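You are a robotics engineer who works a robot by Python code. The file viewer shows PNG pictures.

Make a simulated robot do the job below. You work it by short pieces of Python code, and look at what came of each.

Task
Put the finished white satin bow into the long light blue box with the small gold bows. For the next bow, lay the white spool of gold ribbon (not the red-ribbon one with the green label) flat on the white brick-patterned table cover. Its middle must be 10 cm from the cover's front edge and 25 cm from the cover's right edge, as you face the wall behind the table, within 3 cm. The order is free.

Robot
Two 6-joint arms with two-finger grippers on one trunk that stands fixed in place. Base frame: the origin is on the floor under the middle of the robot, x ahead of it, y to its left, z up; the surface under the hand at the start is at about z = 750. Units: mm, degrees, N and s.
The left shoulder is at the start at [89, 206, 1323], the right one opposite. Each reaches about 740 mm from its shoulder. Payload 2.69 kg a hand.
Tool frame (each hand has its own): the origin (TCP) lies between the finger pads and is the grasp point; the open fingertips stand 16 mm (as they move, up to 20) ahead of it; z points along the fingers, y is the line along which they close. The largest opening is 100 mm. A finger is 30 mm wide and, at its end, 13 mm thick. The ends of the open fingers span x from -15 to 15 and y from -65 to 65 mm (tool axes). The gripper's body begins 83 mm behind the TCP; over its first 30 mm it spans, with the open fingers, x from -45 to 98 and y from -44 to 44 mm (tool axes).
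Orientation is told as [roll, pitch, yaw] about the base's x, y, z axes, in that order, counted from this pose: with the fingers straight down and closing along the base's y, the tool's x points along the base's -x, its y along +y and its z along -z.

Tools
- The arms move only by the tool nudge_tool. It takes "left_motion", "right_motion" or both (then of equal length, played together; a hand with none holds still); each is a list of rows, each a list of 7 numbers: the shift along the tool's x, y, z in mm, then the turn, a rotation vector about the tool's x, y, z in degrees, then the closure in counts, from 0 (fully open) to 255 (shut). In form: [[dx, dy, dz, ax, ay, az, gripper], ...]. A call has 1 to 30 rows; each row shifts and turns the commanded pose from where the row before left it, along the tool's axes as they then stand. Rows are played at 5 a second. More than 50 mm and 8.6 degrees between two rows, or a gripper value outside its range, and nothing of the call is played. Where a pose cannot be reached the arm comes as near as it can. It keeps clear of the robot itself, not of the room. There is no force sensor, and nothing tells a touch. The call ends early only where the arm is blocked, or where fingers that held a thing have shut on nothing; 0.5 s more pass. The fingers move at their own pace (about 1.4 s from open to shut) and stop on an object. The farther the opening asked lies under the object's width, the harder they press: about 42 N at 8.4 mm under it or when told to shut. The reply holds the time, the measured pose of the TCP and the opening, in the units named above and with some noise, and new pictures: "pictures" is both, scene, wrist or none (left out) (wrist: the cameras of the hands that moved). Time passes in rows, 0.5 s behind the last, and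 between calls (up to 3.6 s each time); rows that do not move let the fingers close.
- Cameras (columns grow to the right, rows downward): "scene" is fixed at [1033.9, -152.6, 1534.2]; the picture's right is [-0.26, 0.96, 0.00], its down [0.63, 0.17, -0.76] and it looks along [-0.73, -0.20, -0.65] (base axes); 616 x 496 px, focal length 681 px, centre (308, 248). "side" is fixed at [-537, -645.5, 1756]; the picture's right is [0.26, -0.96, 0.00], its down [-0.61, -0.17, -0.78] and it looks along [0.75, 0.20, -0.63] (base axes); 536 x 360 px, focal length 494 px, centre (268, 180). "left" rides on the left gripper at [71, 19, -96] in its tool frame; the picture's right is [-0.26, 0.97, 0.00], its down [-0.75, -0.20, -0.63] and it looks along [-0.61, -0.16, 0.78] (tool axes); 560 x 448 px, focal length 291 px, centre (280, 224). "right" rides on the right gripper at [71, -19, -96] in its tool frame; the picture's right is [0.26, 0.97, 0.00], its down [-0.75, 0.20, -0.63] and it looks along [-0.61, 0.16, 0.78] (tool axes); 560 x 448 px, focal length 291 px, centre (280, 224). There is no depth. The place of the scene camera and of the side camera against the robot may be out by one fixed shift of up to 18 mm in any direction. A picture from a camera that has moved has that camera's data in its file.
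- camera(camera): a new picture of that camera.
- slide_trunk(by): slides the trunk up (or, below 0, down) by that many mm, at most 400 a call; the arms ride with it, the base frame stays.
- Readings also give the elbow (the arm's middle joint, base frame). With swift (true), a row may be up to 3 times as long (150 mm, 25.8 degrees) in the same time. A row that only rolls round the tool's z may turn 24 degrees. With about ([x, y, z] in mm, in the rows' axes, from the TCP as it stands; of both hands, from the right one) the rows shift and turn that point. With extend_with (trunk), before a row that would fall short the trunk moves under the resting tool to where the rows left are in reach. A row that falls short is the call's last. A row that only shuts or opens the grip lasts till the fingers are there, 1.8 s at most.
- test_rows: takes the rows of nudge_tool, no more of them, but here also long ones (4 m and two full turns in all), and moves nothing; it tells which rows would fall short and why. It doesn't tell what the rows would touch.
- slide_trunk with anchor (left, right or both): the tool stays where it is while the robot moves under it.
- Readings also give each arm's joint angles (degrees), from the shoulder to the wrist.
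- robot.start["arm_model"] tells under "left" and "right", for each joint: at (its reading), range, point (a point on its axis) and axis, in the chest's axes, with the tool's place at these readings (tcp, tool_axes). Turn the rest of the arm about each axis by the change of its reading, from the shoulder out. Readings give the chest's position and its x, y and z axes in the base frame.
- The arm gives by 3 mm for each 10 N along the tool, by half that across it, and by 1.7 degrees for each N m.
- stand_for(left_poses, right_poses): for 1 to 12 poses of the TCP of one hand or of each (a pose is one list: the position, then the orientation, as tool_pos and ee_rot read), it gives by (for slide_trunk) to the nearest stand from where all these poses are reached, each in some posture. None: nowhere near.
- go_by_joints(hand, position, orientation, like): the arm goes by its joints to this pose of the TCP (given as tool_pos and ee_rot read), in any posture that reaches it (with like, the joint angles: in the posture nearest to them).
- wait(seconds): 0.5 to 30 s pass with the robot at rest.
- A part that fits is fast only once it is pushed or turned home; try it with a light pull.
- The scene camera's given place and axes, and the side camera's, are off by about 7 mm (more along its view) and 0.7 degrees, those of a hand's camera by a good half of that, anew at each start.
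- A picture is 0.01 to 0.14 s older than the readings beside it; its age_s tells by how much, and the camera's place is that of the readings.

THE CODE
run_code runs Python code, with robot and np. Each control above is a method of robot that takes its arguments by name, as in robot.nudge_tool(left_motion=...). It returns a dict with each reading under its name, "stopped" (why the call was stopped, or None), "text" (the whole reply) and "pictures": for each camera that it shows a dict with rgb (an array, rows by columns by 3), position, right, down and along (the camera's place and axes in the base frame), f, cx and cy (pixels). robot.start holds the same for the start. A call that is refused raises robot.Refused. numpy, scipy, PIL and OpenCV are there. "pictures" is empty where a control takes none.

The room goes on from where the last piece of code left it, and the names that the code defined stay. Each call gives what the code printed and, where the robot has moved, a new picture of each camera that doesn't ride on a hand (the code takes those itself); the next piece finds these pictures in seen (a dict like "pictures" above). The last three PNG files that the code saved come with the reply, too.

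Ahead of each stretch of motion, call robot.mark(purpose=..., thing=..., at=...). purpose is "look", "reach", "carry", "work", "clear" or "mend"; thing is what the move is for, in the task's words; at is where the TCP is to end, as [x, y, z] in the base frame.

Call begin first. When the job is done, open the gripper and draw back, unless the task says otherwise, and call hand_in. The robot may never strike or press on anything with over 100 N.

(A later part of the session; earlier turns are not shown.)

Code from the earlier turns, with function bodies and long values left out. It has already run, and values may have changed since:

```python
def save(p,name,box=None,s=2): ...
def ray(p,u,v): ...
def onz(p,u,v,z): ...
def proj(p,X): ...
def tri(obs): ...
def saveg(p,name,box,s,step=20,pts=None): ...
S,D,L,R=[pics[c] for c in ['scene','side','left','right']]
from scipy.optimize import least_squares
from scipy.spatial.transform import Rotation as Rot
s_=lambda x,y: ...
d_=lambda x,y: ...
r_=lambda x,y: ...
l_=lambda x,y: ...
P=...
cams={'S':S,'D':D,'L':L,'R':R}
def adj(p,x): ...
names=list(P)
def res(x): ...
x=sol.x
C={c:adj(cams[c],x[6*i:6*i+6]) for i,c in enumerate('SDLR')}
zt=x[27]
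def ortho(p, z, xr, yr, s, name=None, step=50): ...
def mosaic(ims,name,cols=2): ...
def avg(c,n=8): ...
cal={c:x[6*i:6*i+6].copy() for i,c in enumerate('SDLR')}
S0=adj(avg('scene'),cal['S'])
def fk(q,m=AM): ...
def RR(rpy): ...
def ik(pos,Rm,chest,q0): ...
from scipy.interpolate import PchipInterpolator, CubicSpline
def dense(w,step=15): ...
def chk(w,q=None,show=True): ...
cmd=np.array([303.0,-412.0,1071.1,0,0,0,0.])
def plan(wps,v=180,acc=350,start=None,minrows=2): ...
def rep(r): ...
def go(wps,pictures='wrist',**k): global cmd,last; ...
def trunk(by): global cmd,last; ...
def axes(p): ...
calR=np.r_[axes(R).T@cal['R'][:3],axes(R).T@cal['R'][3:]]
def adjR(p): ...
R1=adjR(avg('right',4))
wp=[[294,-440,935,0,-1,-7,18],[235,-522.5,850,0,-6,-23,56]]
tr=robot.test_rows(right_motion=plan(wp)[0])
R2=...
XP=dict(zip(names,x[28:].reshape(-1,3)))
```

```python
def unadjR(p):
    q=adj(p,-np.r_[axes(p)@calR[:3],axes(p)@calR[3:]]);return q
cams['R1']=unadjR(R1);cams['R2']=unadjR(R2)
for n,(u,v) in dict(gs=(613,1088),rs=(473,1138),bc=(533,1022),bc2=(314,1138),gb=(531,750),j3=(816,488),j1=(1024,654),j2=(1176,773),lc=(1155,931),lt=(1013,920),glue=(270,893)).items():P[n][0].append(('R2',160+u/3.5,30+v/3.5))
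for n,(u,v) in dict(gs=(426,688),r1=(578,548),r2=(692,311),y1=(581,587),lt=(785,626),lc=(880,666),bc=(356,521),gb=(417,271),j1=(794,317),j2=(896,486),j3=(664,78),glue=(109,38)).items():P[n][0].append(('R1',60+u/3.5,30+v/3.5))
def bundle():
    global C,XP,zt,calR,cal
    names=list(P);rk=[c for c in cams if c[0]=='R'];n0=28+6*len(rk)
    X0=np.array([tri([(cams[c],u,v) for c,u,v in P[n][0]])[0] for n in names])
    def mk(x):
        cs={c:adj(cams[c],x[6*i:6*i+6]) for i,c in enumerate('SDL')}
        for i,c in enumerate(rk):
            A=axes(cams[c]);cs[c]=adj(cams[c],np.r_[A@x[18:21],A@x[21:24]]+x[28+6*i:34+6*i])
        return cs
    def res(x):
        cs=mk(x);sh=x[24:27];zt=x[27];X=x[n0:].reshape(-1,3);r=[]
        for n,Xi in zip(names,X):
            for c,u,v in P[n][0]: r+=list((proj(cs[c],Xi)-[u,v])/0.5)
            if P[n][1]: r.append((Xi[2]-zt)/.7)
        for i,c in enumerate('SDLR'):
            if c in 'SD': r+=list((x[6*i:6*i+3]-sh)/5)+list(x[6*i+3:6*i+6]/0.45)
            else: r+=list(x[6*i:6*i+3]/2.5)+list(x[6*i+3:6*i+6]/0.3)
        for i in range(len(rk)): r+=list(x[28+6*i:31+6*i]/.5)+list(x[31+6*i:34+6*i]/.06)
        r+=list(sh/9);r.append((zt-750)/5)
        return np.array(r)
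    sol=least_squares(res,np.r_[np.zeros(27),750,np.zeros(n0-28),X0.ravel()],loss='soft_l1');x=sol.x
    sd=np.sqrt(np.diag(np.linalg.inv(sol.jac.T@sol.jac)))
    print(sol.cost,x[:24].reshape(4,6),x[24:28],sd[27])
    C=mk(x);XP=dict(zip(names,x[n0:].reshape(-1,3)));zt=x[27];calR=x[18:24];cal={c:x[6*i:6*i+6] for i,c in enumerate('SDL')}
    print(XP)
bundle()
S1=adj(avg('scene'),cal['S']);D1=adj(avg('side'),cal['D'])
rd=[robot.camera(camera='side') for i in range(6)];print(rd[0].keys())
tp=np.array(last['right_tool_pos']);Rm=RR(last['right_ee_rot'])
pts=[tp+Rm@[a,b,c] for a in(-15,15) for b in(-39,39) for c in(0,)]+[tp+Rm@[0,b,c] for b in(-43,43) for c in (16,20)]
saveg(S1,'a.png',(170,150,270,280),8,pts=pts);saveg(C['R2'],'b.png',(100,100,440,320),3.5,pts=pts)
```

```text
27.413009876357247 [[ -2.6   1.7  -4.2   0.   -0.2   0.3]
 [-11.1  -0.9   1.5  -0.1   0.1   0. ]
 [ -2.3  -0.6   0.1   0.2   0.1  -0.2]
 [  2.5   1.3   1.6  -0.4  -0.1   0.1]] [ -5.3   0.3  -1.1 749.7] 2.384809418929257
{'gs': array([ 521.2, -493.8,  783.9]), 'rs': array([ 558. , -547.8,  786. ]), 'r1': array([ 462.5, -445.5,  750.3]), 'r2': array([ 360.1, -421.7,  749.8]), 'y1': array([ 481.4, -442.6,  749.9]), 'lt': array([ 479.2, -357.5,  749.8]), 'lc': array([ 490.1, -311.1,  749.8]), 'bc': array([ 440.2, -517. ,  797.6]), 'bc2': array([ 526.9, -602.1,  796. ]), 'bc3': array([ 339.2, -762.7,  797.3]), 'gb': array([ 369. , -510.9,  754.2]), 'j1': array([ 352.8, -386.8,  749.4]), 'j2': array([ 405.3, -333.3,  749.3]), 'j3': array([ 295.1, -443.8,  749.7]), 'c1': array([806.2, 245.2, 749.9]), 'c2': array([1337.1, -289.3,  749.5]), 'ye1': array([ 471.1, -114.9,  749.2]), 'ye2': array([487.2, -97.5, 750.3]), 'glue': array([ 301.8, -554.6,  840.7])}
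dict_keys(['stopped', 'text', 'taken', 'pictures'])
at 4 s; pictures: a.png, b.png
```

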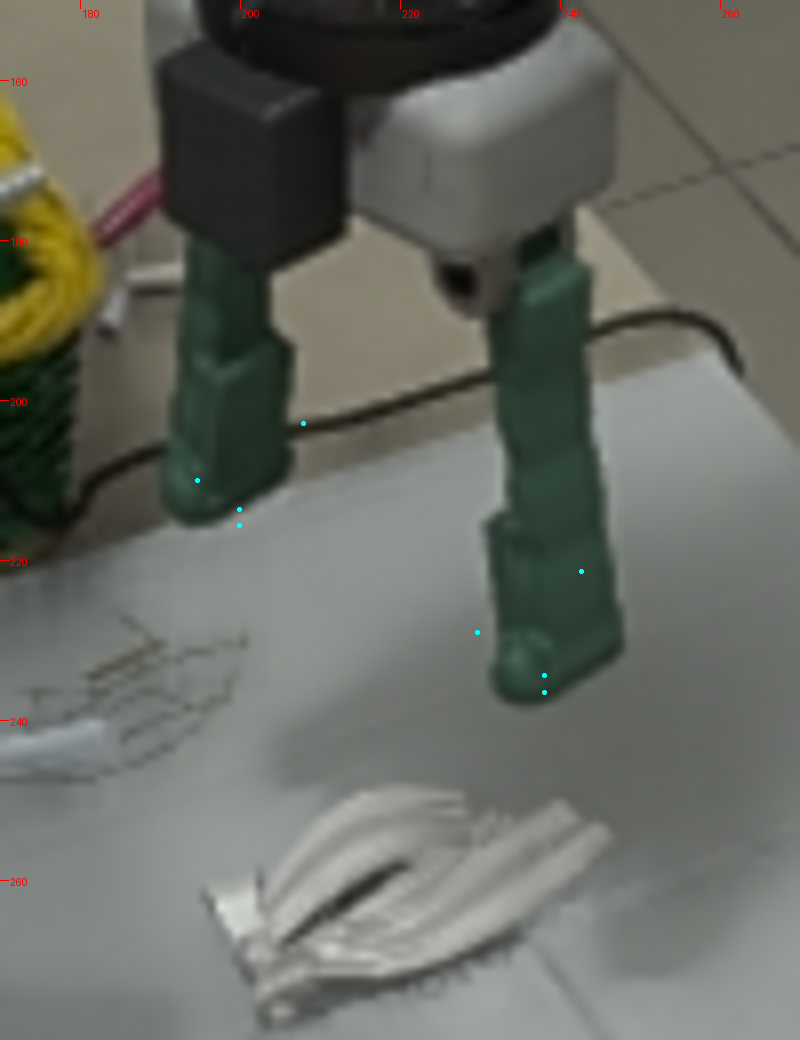

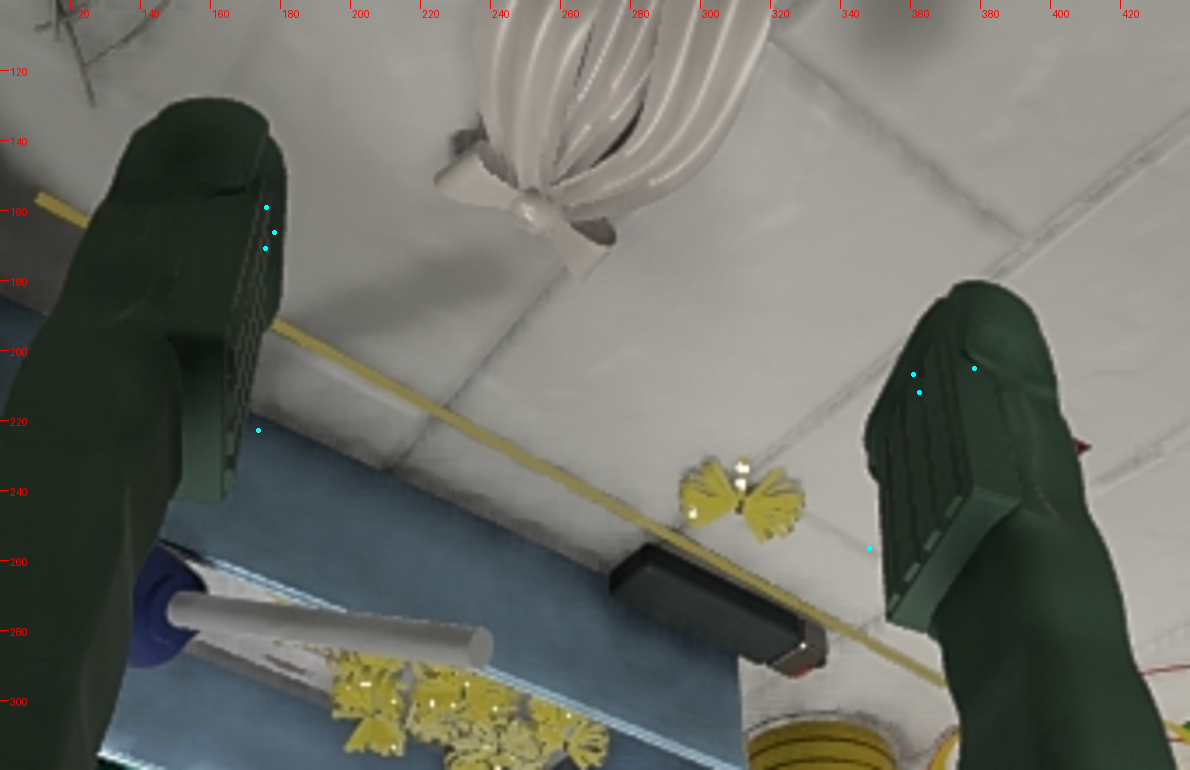

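```python
robot.mark(purpose='reach',thing='white satin bow',at=[241,-526,770])
go([[240,-527,769.3,0,0,-20,70]],v=100,acc=200)
R3=adjR(avg('right',3));tp=np.array(last['right_tool_pos']);Rm=RR(last['right_ee_rot'])
saveg(R3,'a.png',(80,40,480,340),3)
saveg(adj(avg('scene',4),cal['S']),'b.png',(170,200,280,300),8)
```

```text
stopped None t 5.4 [240.7, -526.3, 769.5] [0.1, -0.1, -20.0] w 73.6 q [-16.3, 49.9, 0.0, 91.1, 50.3, -75.0, 15.9] chest [-0.7, -0.5, 1233.8] cmd [ 240.  -527.   769.3    0.     0.   -20.    70. ]
at 5 s; pictures: scene, side, a.png, b.png
```

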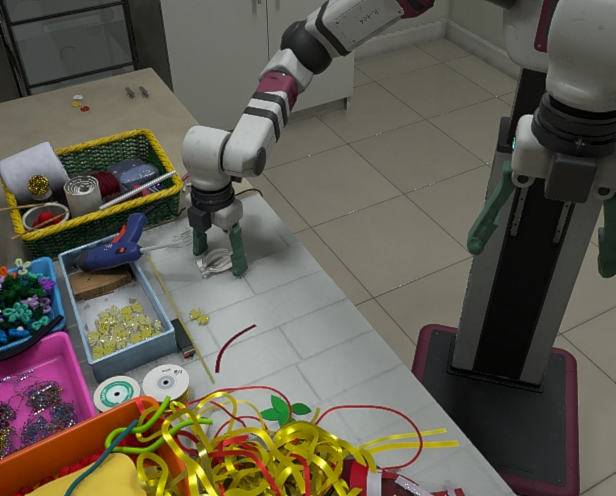

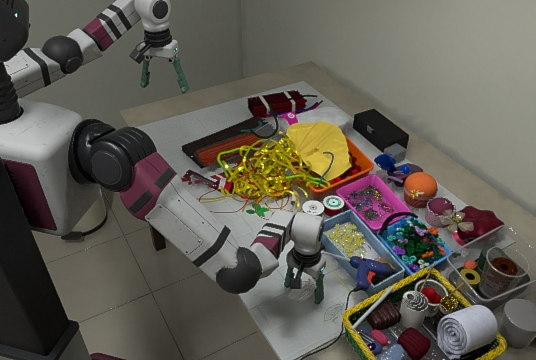

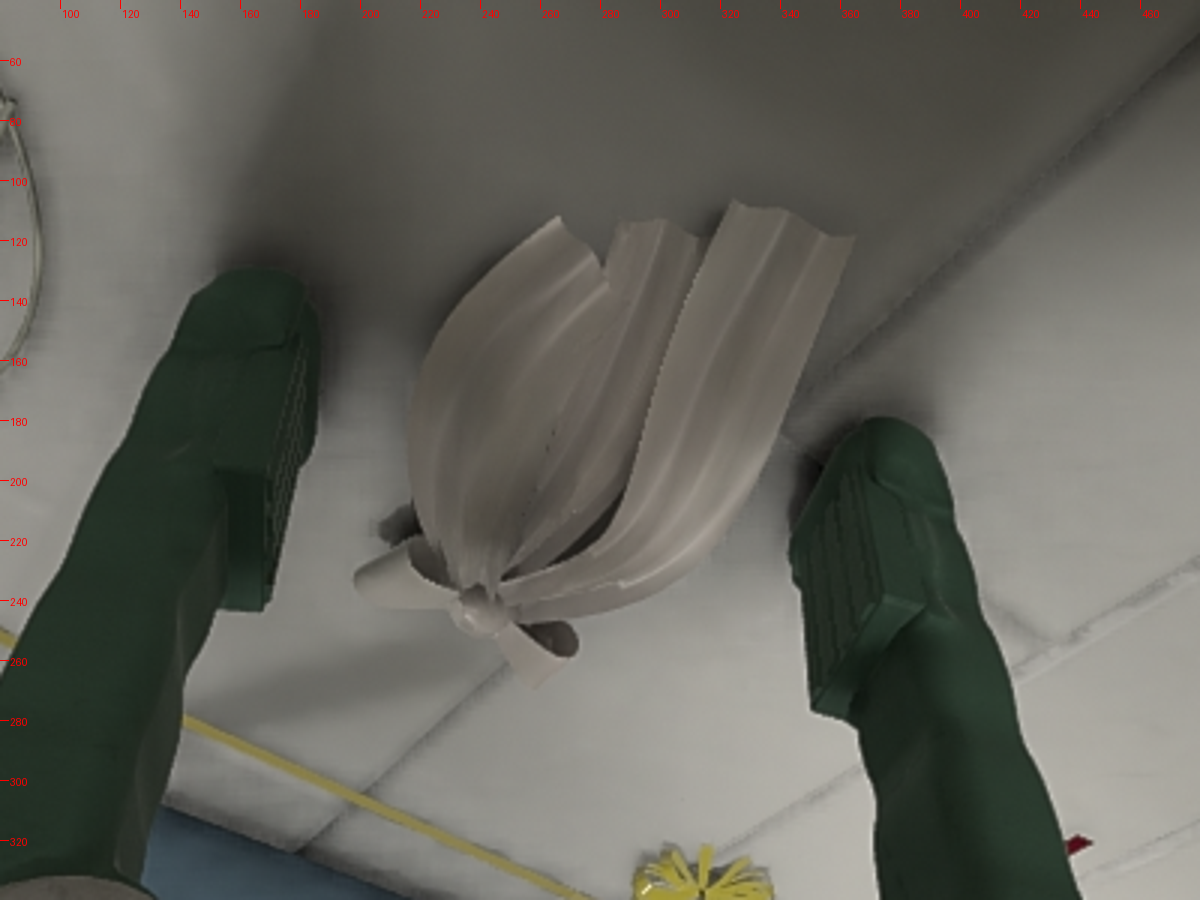

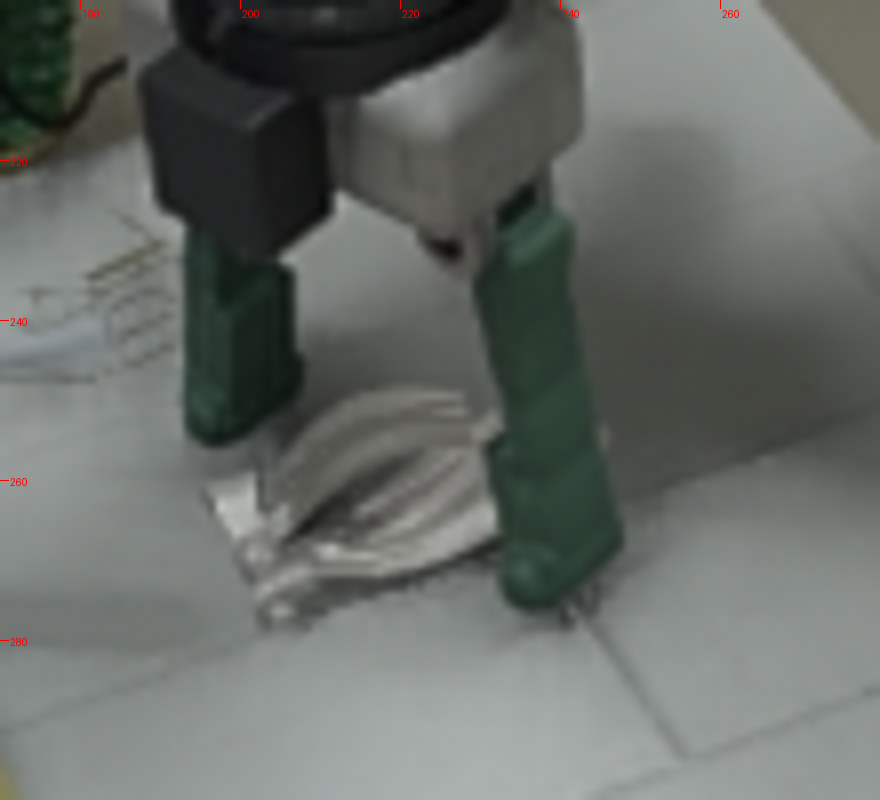

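```python
go([[240.3,-525,768.5,0,0,-20,146]],minrows=5)
R4=adjR(avg('right',3))
saveg(R4,'a.png',(80,40,480,340),3)
saveg(adj(avg('scene',4),cal['S']),'b.png',(170,200,280,300),8)
```

```text
stopped None t 8.0 [240.2, -524.0, 770.3] [0.0, 0.0, -20.0] w 42.6 q [-16.3, 49.8, 0.0, 91.5, 50.1, -75.3, 16.3] chest [0.8, 1.2, 1233.8] cmd [ 240.3 -525.   768.5    0.     0.   -20.   146. ]
at 8 s; pictures: scene, side, a.png, b.png
```

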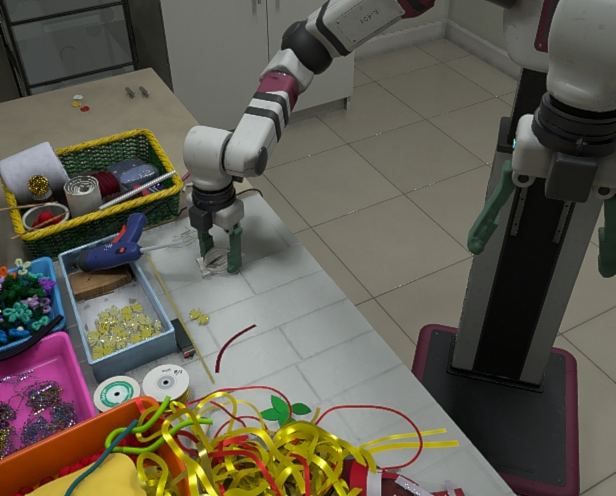

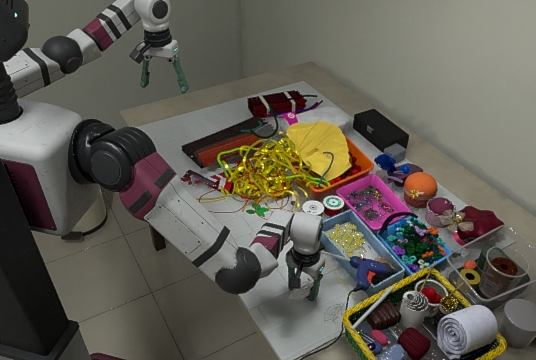

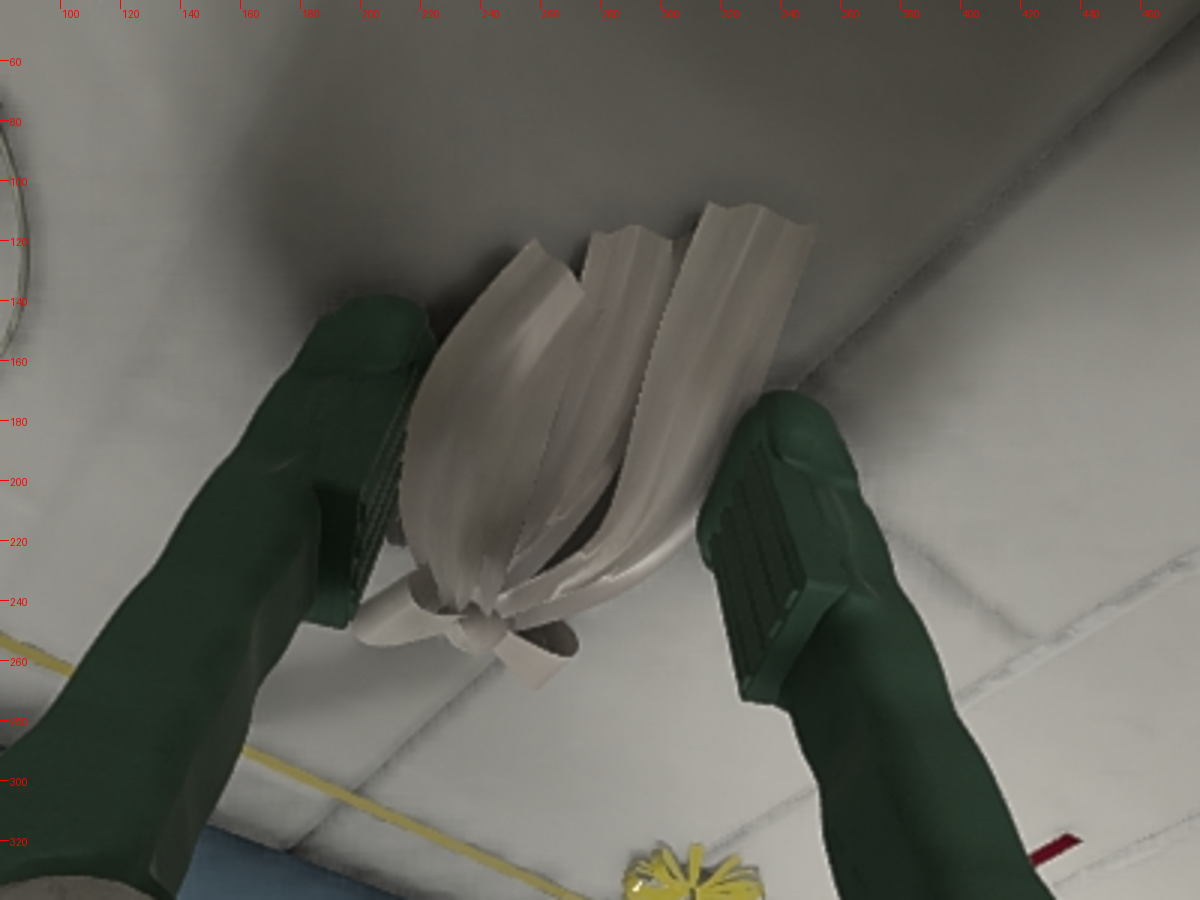

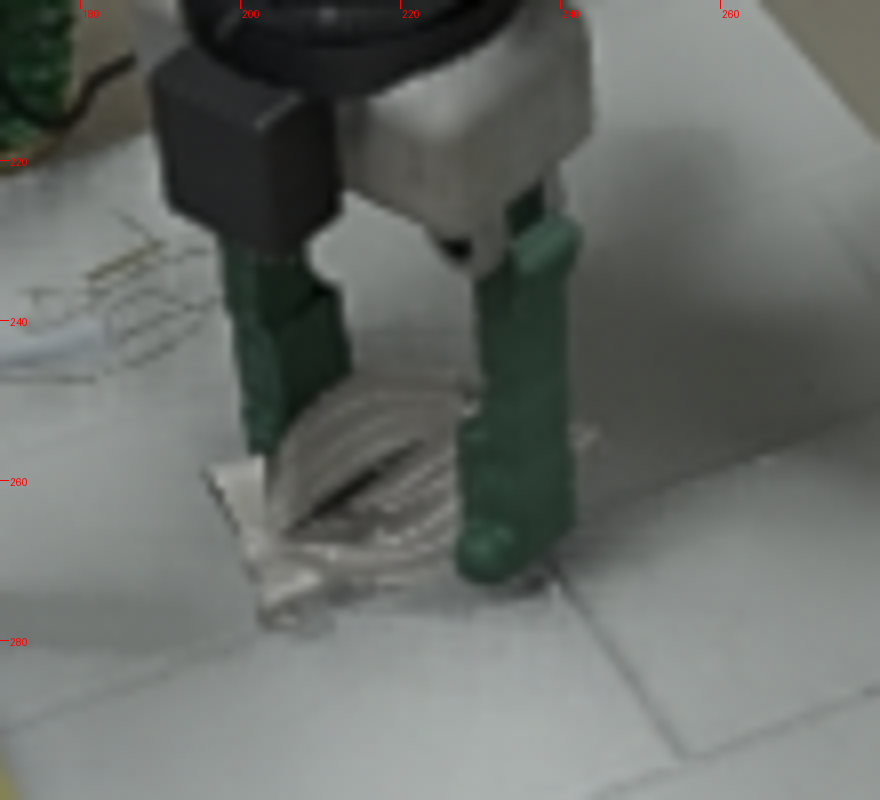

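```python
go([[240.3,-525,769,0,0,-20,180]],minrows=3)
R4=adjR(avg('right',3))
saveg(R4,'a.png',(80,40,480,340),3)
saveg(adj(avg('scene',4),cal['S']),'b.png',(170,200,280,300),8)
wp=[[243,-520,825,0,0,-21,180],[310,-505,880,0,-3,-28,180],[439,-603,868,0,-10,-42,180]]
print(robot.test_rows(right_motion=plan(wp)[0])['text'])
```

```text
stopped None t 9.8 [242.3, -524.6, 770.8] [0.2, -0.2, -20.0] w 30.3 q [-16.4, 50.2, 0.0, 91.6, 50.7, -75.2, 16.3] chest [0.7, 1.4, 1233.8] cmd [ 240.3 -525.   769.     0.     0.   -20.   180. ]
every row is in reach
at 10 s; pictures: scene, side, a.png, b.png
```

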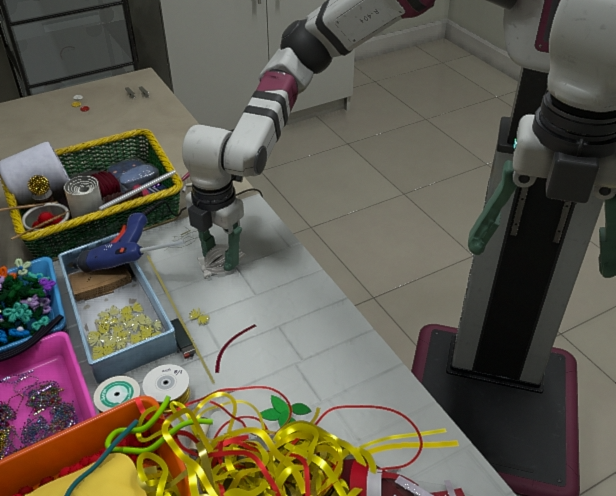

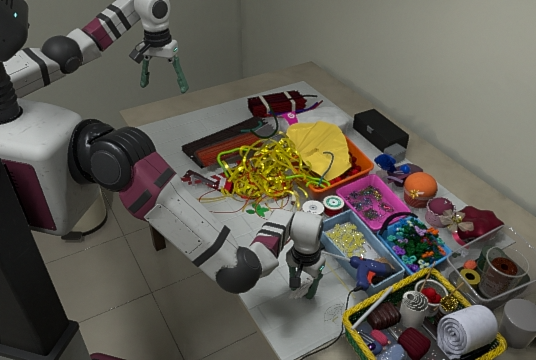

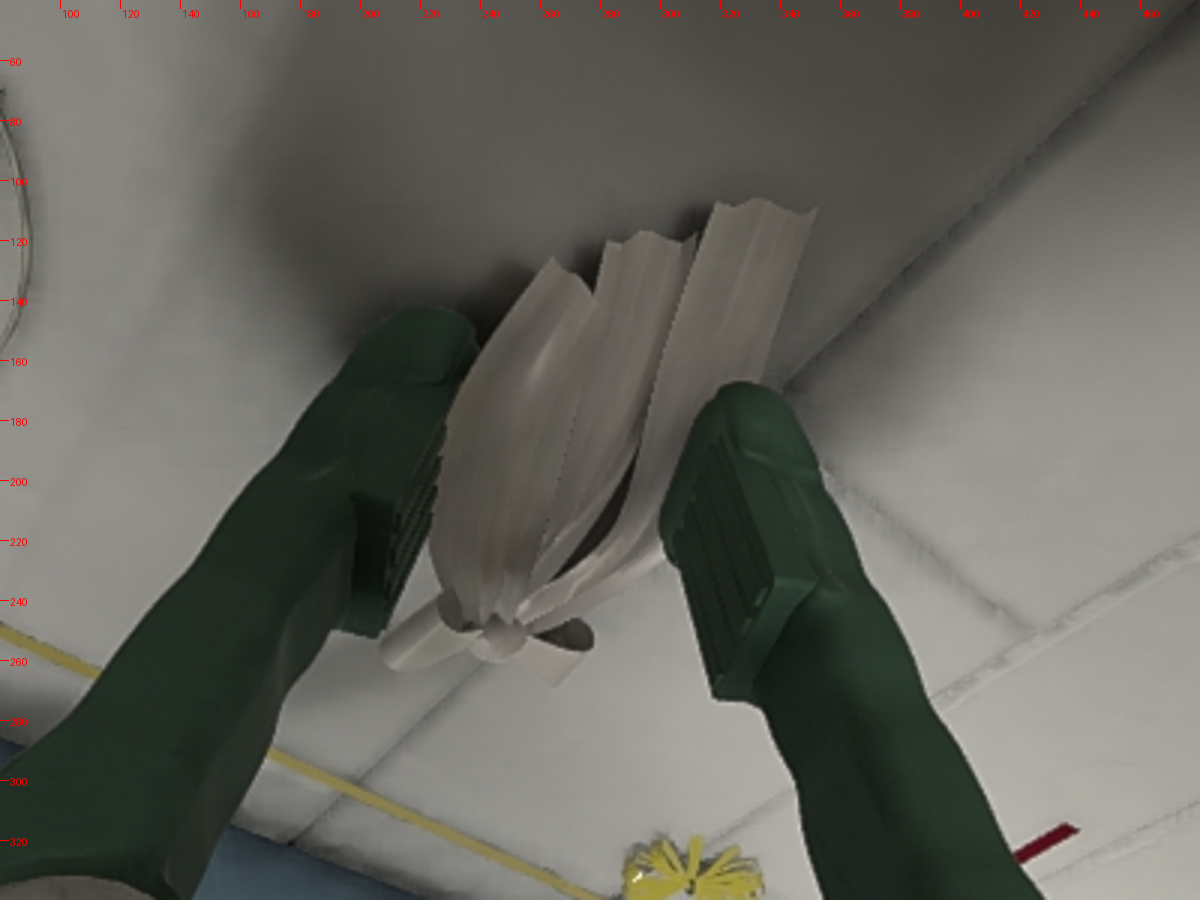

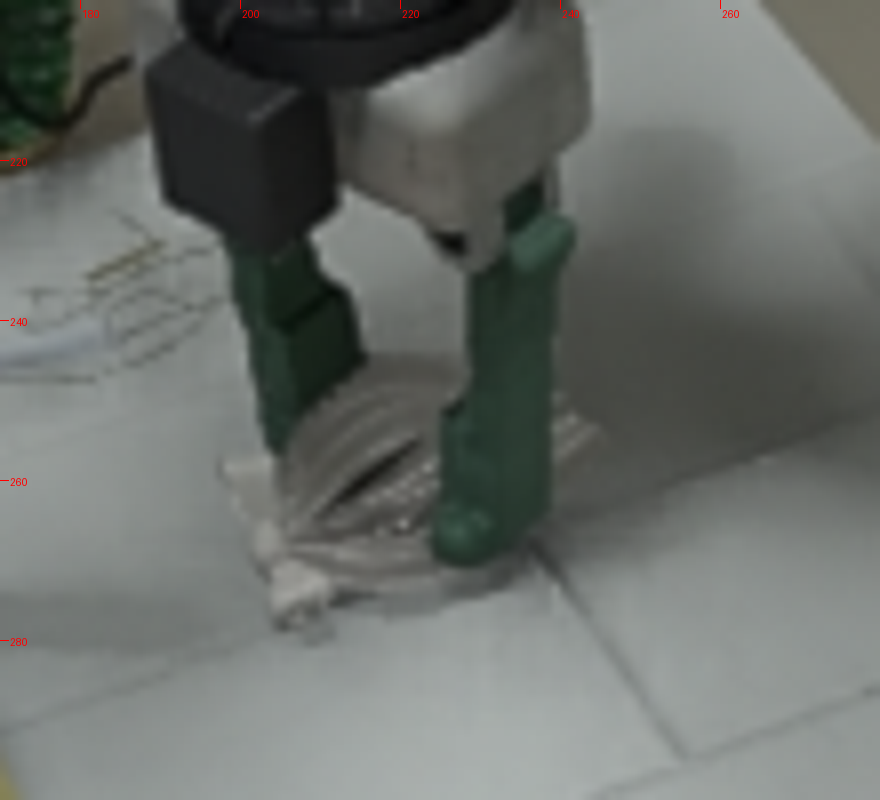

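```python
S2=adj(avg('scene',10),cal['S']);D2=adj(avg('side',10),cal['D']);cams['R4']=avg('right',8);R4=adjR(cams['R4'])
saveg(R4,'a.png',(0,0,560,448),2.4,pts=XP.values())
saveg(D2,'b.png',(275,260,345,320),14,step=10)
mosaic([ortho(p,750,(160,400),(-660,-400),2.5,step=20) for p in (C['R2'],R4,S0,S2)],'c.png')
```

```text
at 10 s; pictures: a.png, b.png, c.png
```

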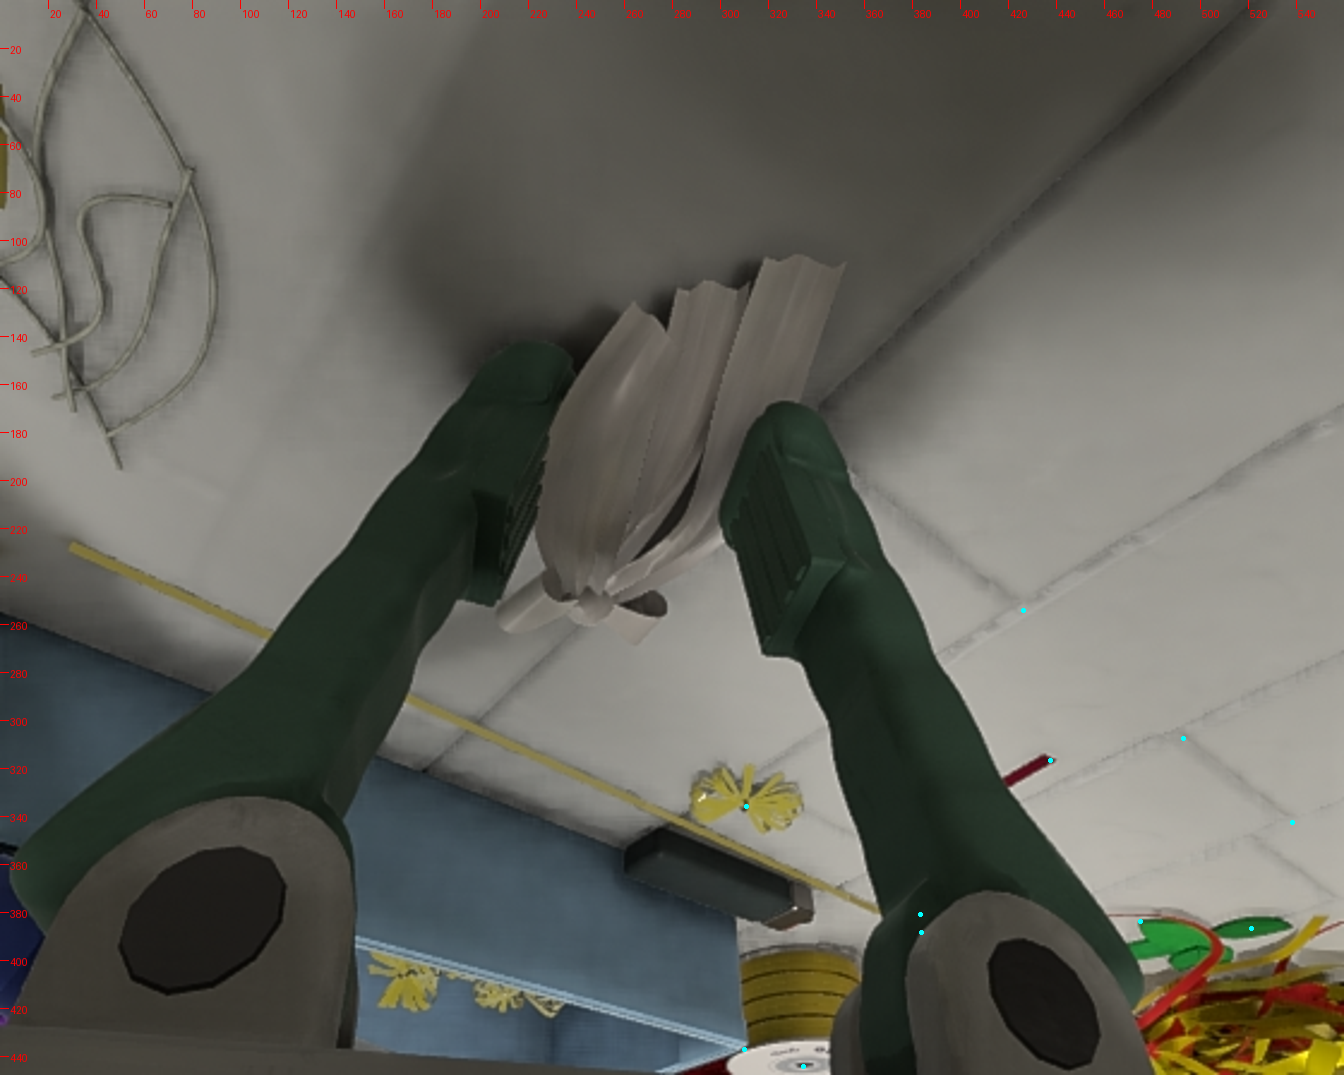

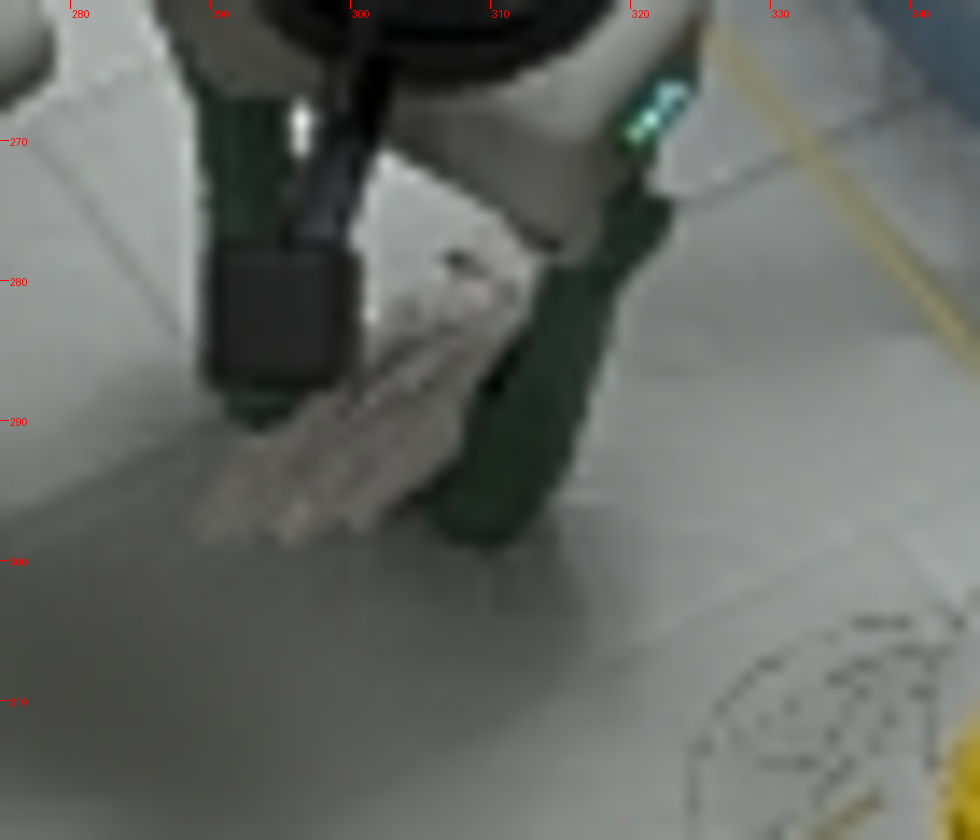

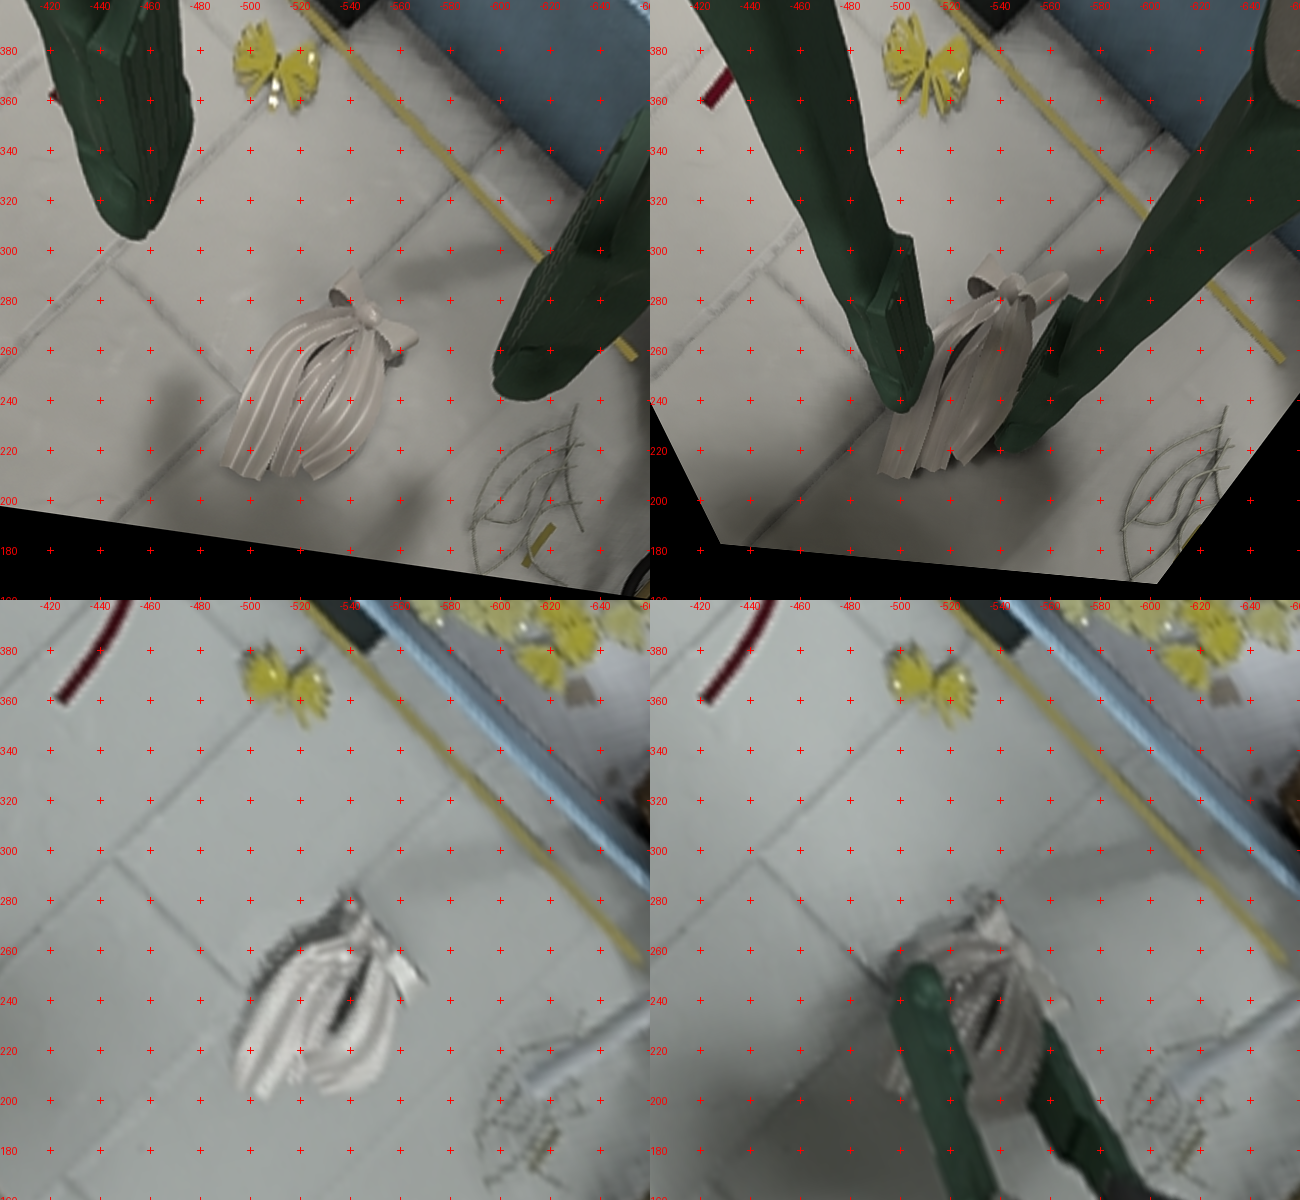

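```python
go([[240.3,-525,768.5,0,0,-20,226]],minrows=3)
R5=adjR(avg('right',3))
saveg(R5,'a.png',(80,40,480,340),3)
saveg(adj(avg('scene',4),cal['S']),'b.png',(170,200,280,300),8)
```

```text
stopped None t 12.3 [244.0, -521.4, 774.3] [1.0, -0.1, -20.0] w 15.3 q [-16.2, 50.9, 0.0, 91.6, 52.3, -75.3, 16.0] chest [0.7, 3.5, 1233.7] cmd [ 240.3 -525.   768.5    0.     0.   -20.   226. ]
at 12 s; pictures: scene, side, a.png, b.png
```

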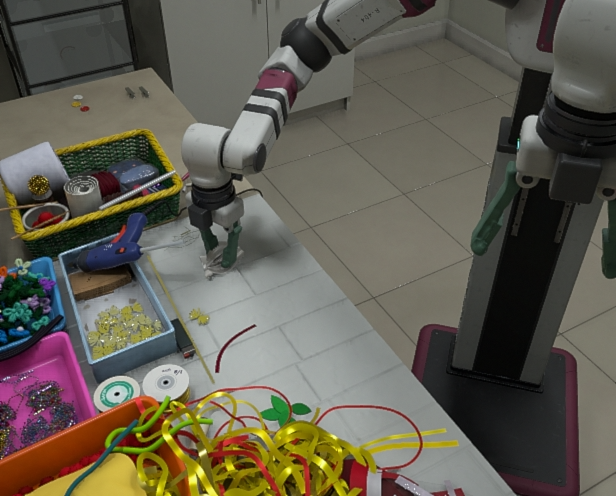

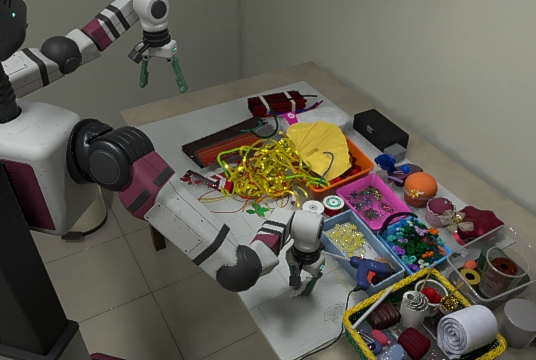

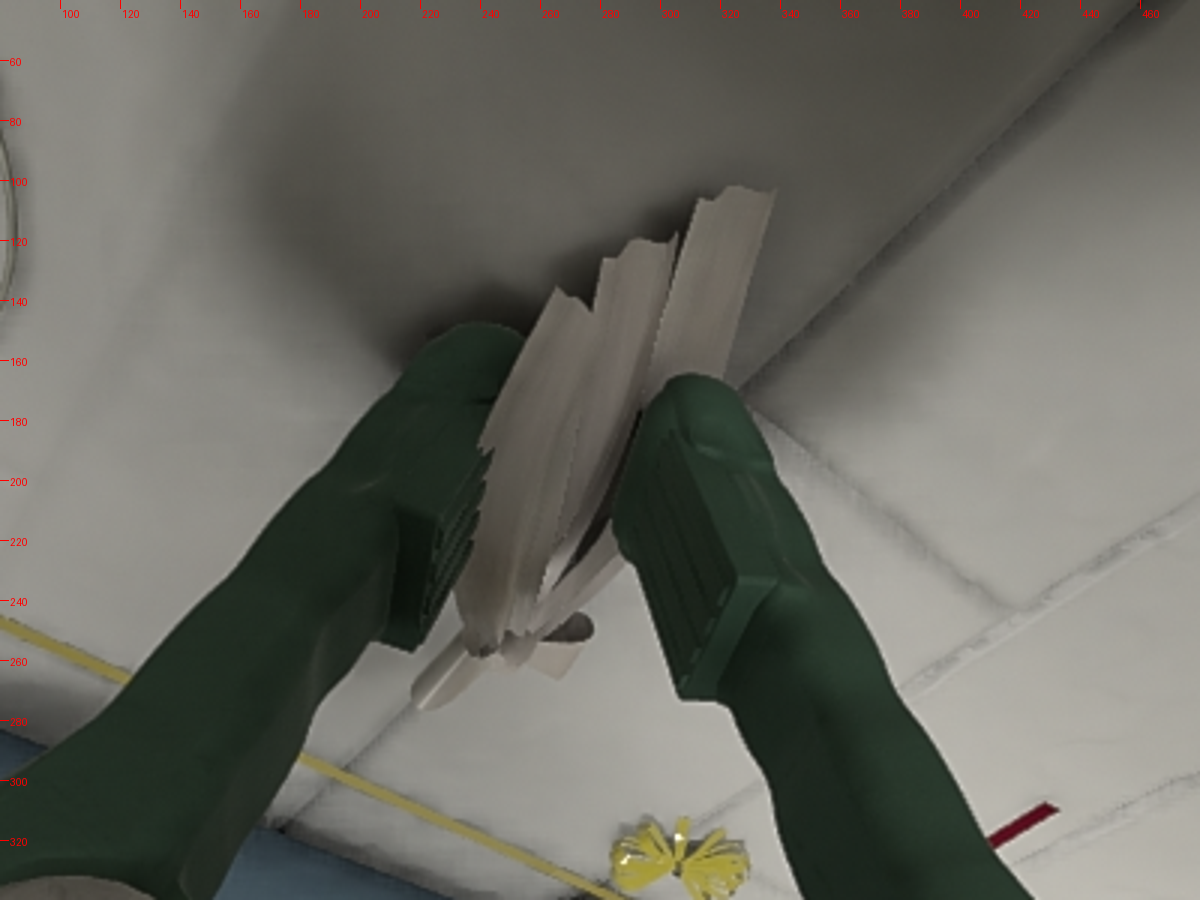

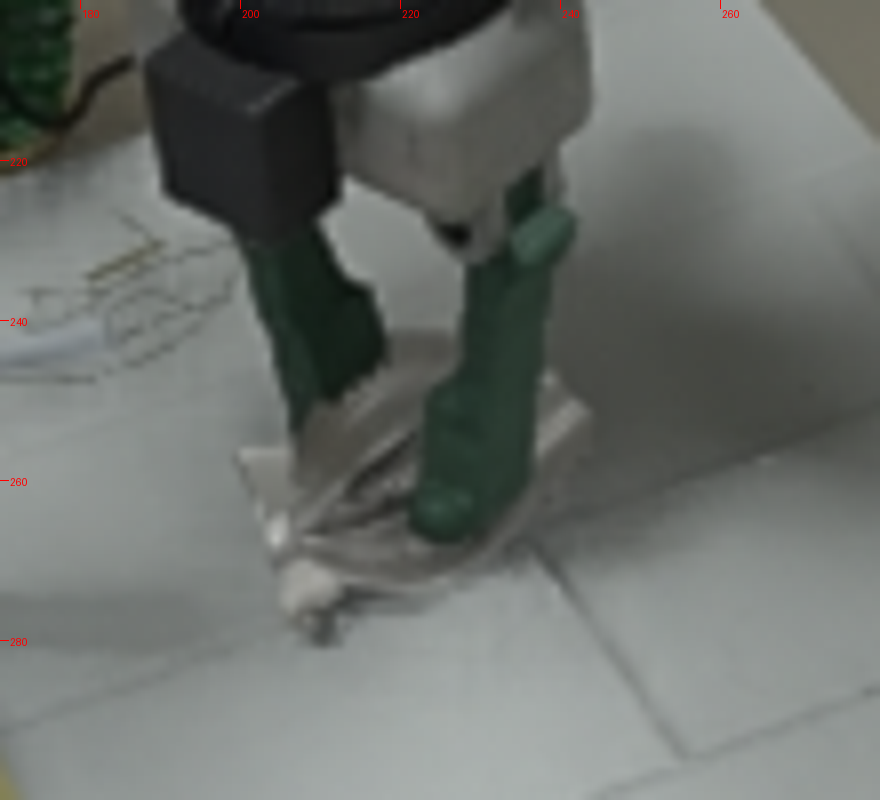

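```python
robot.mark(purpose='carry',thing='white satin bow',at=[439,-603,790])
rows0=[[0,0,-2.5,0,0,0,248],[0,0,-2,0,0,0,248],[0,0,-2,0,0,0,248],[0,0,-2.5,0,0,0,248]]
st=cmd+[0,0,9,0,0,0,0];st[6]=248
rows1,e=plan([[245,-518,830,0,0,-21,248]],start=st,v=80,acc=150)
last=robot.nudge_tool(right_motion=rows0+rows1);cmd=e;rep(last)
R5=adjR(avg('right',3))
saveg(R5,'a.png',(80,40,480,340),3)
saveg(adj(avg('scene',4),cal['S']),'b.png',(170,180,280,300),8)
```

```text
stopped None t 14.6 [245.7, -517.5, 829.0] [0.2, 0.1, -21.0] w 3.1 q [-21.9, 62.0, 0.0, 104.9, 59.4, -76.3, 27.9] chest [-0.1, 0.3, 1234.3] cmd [ 245. -518.  830.    0.    0.  -21.  248.]
at 15 s; pictures: scene, side, a.png, b.png
```

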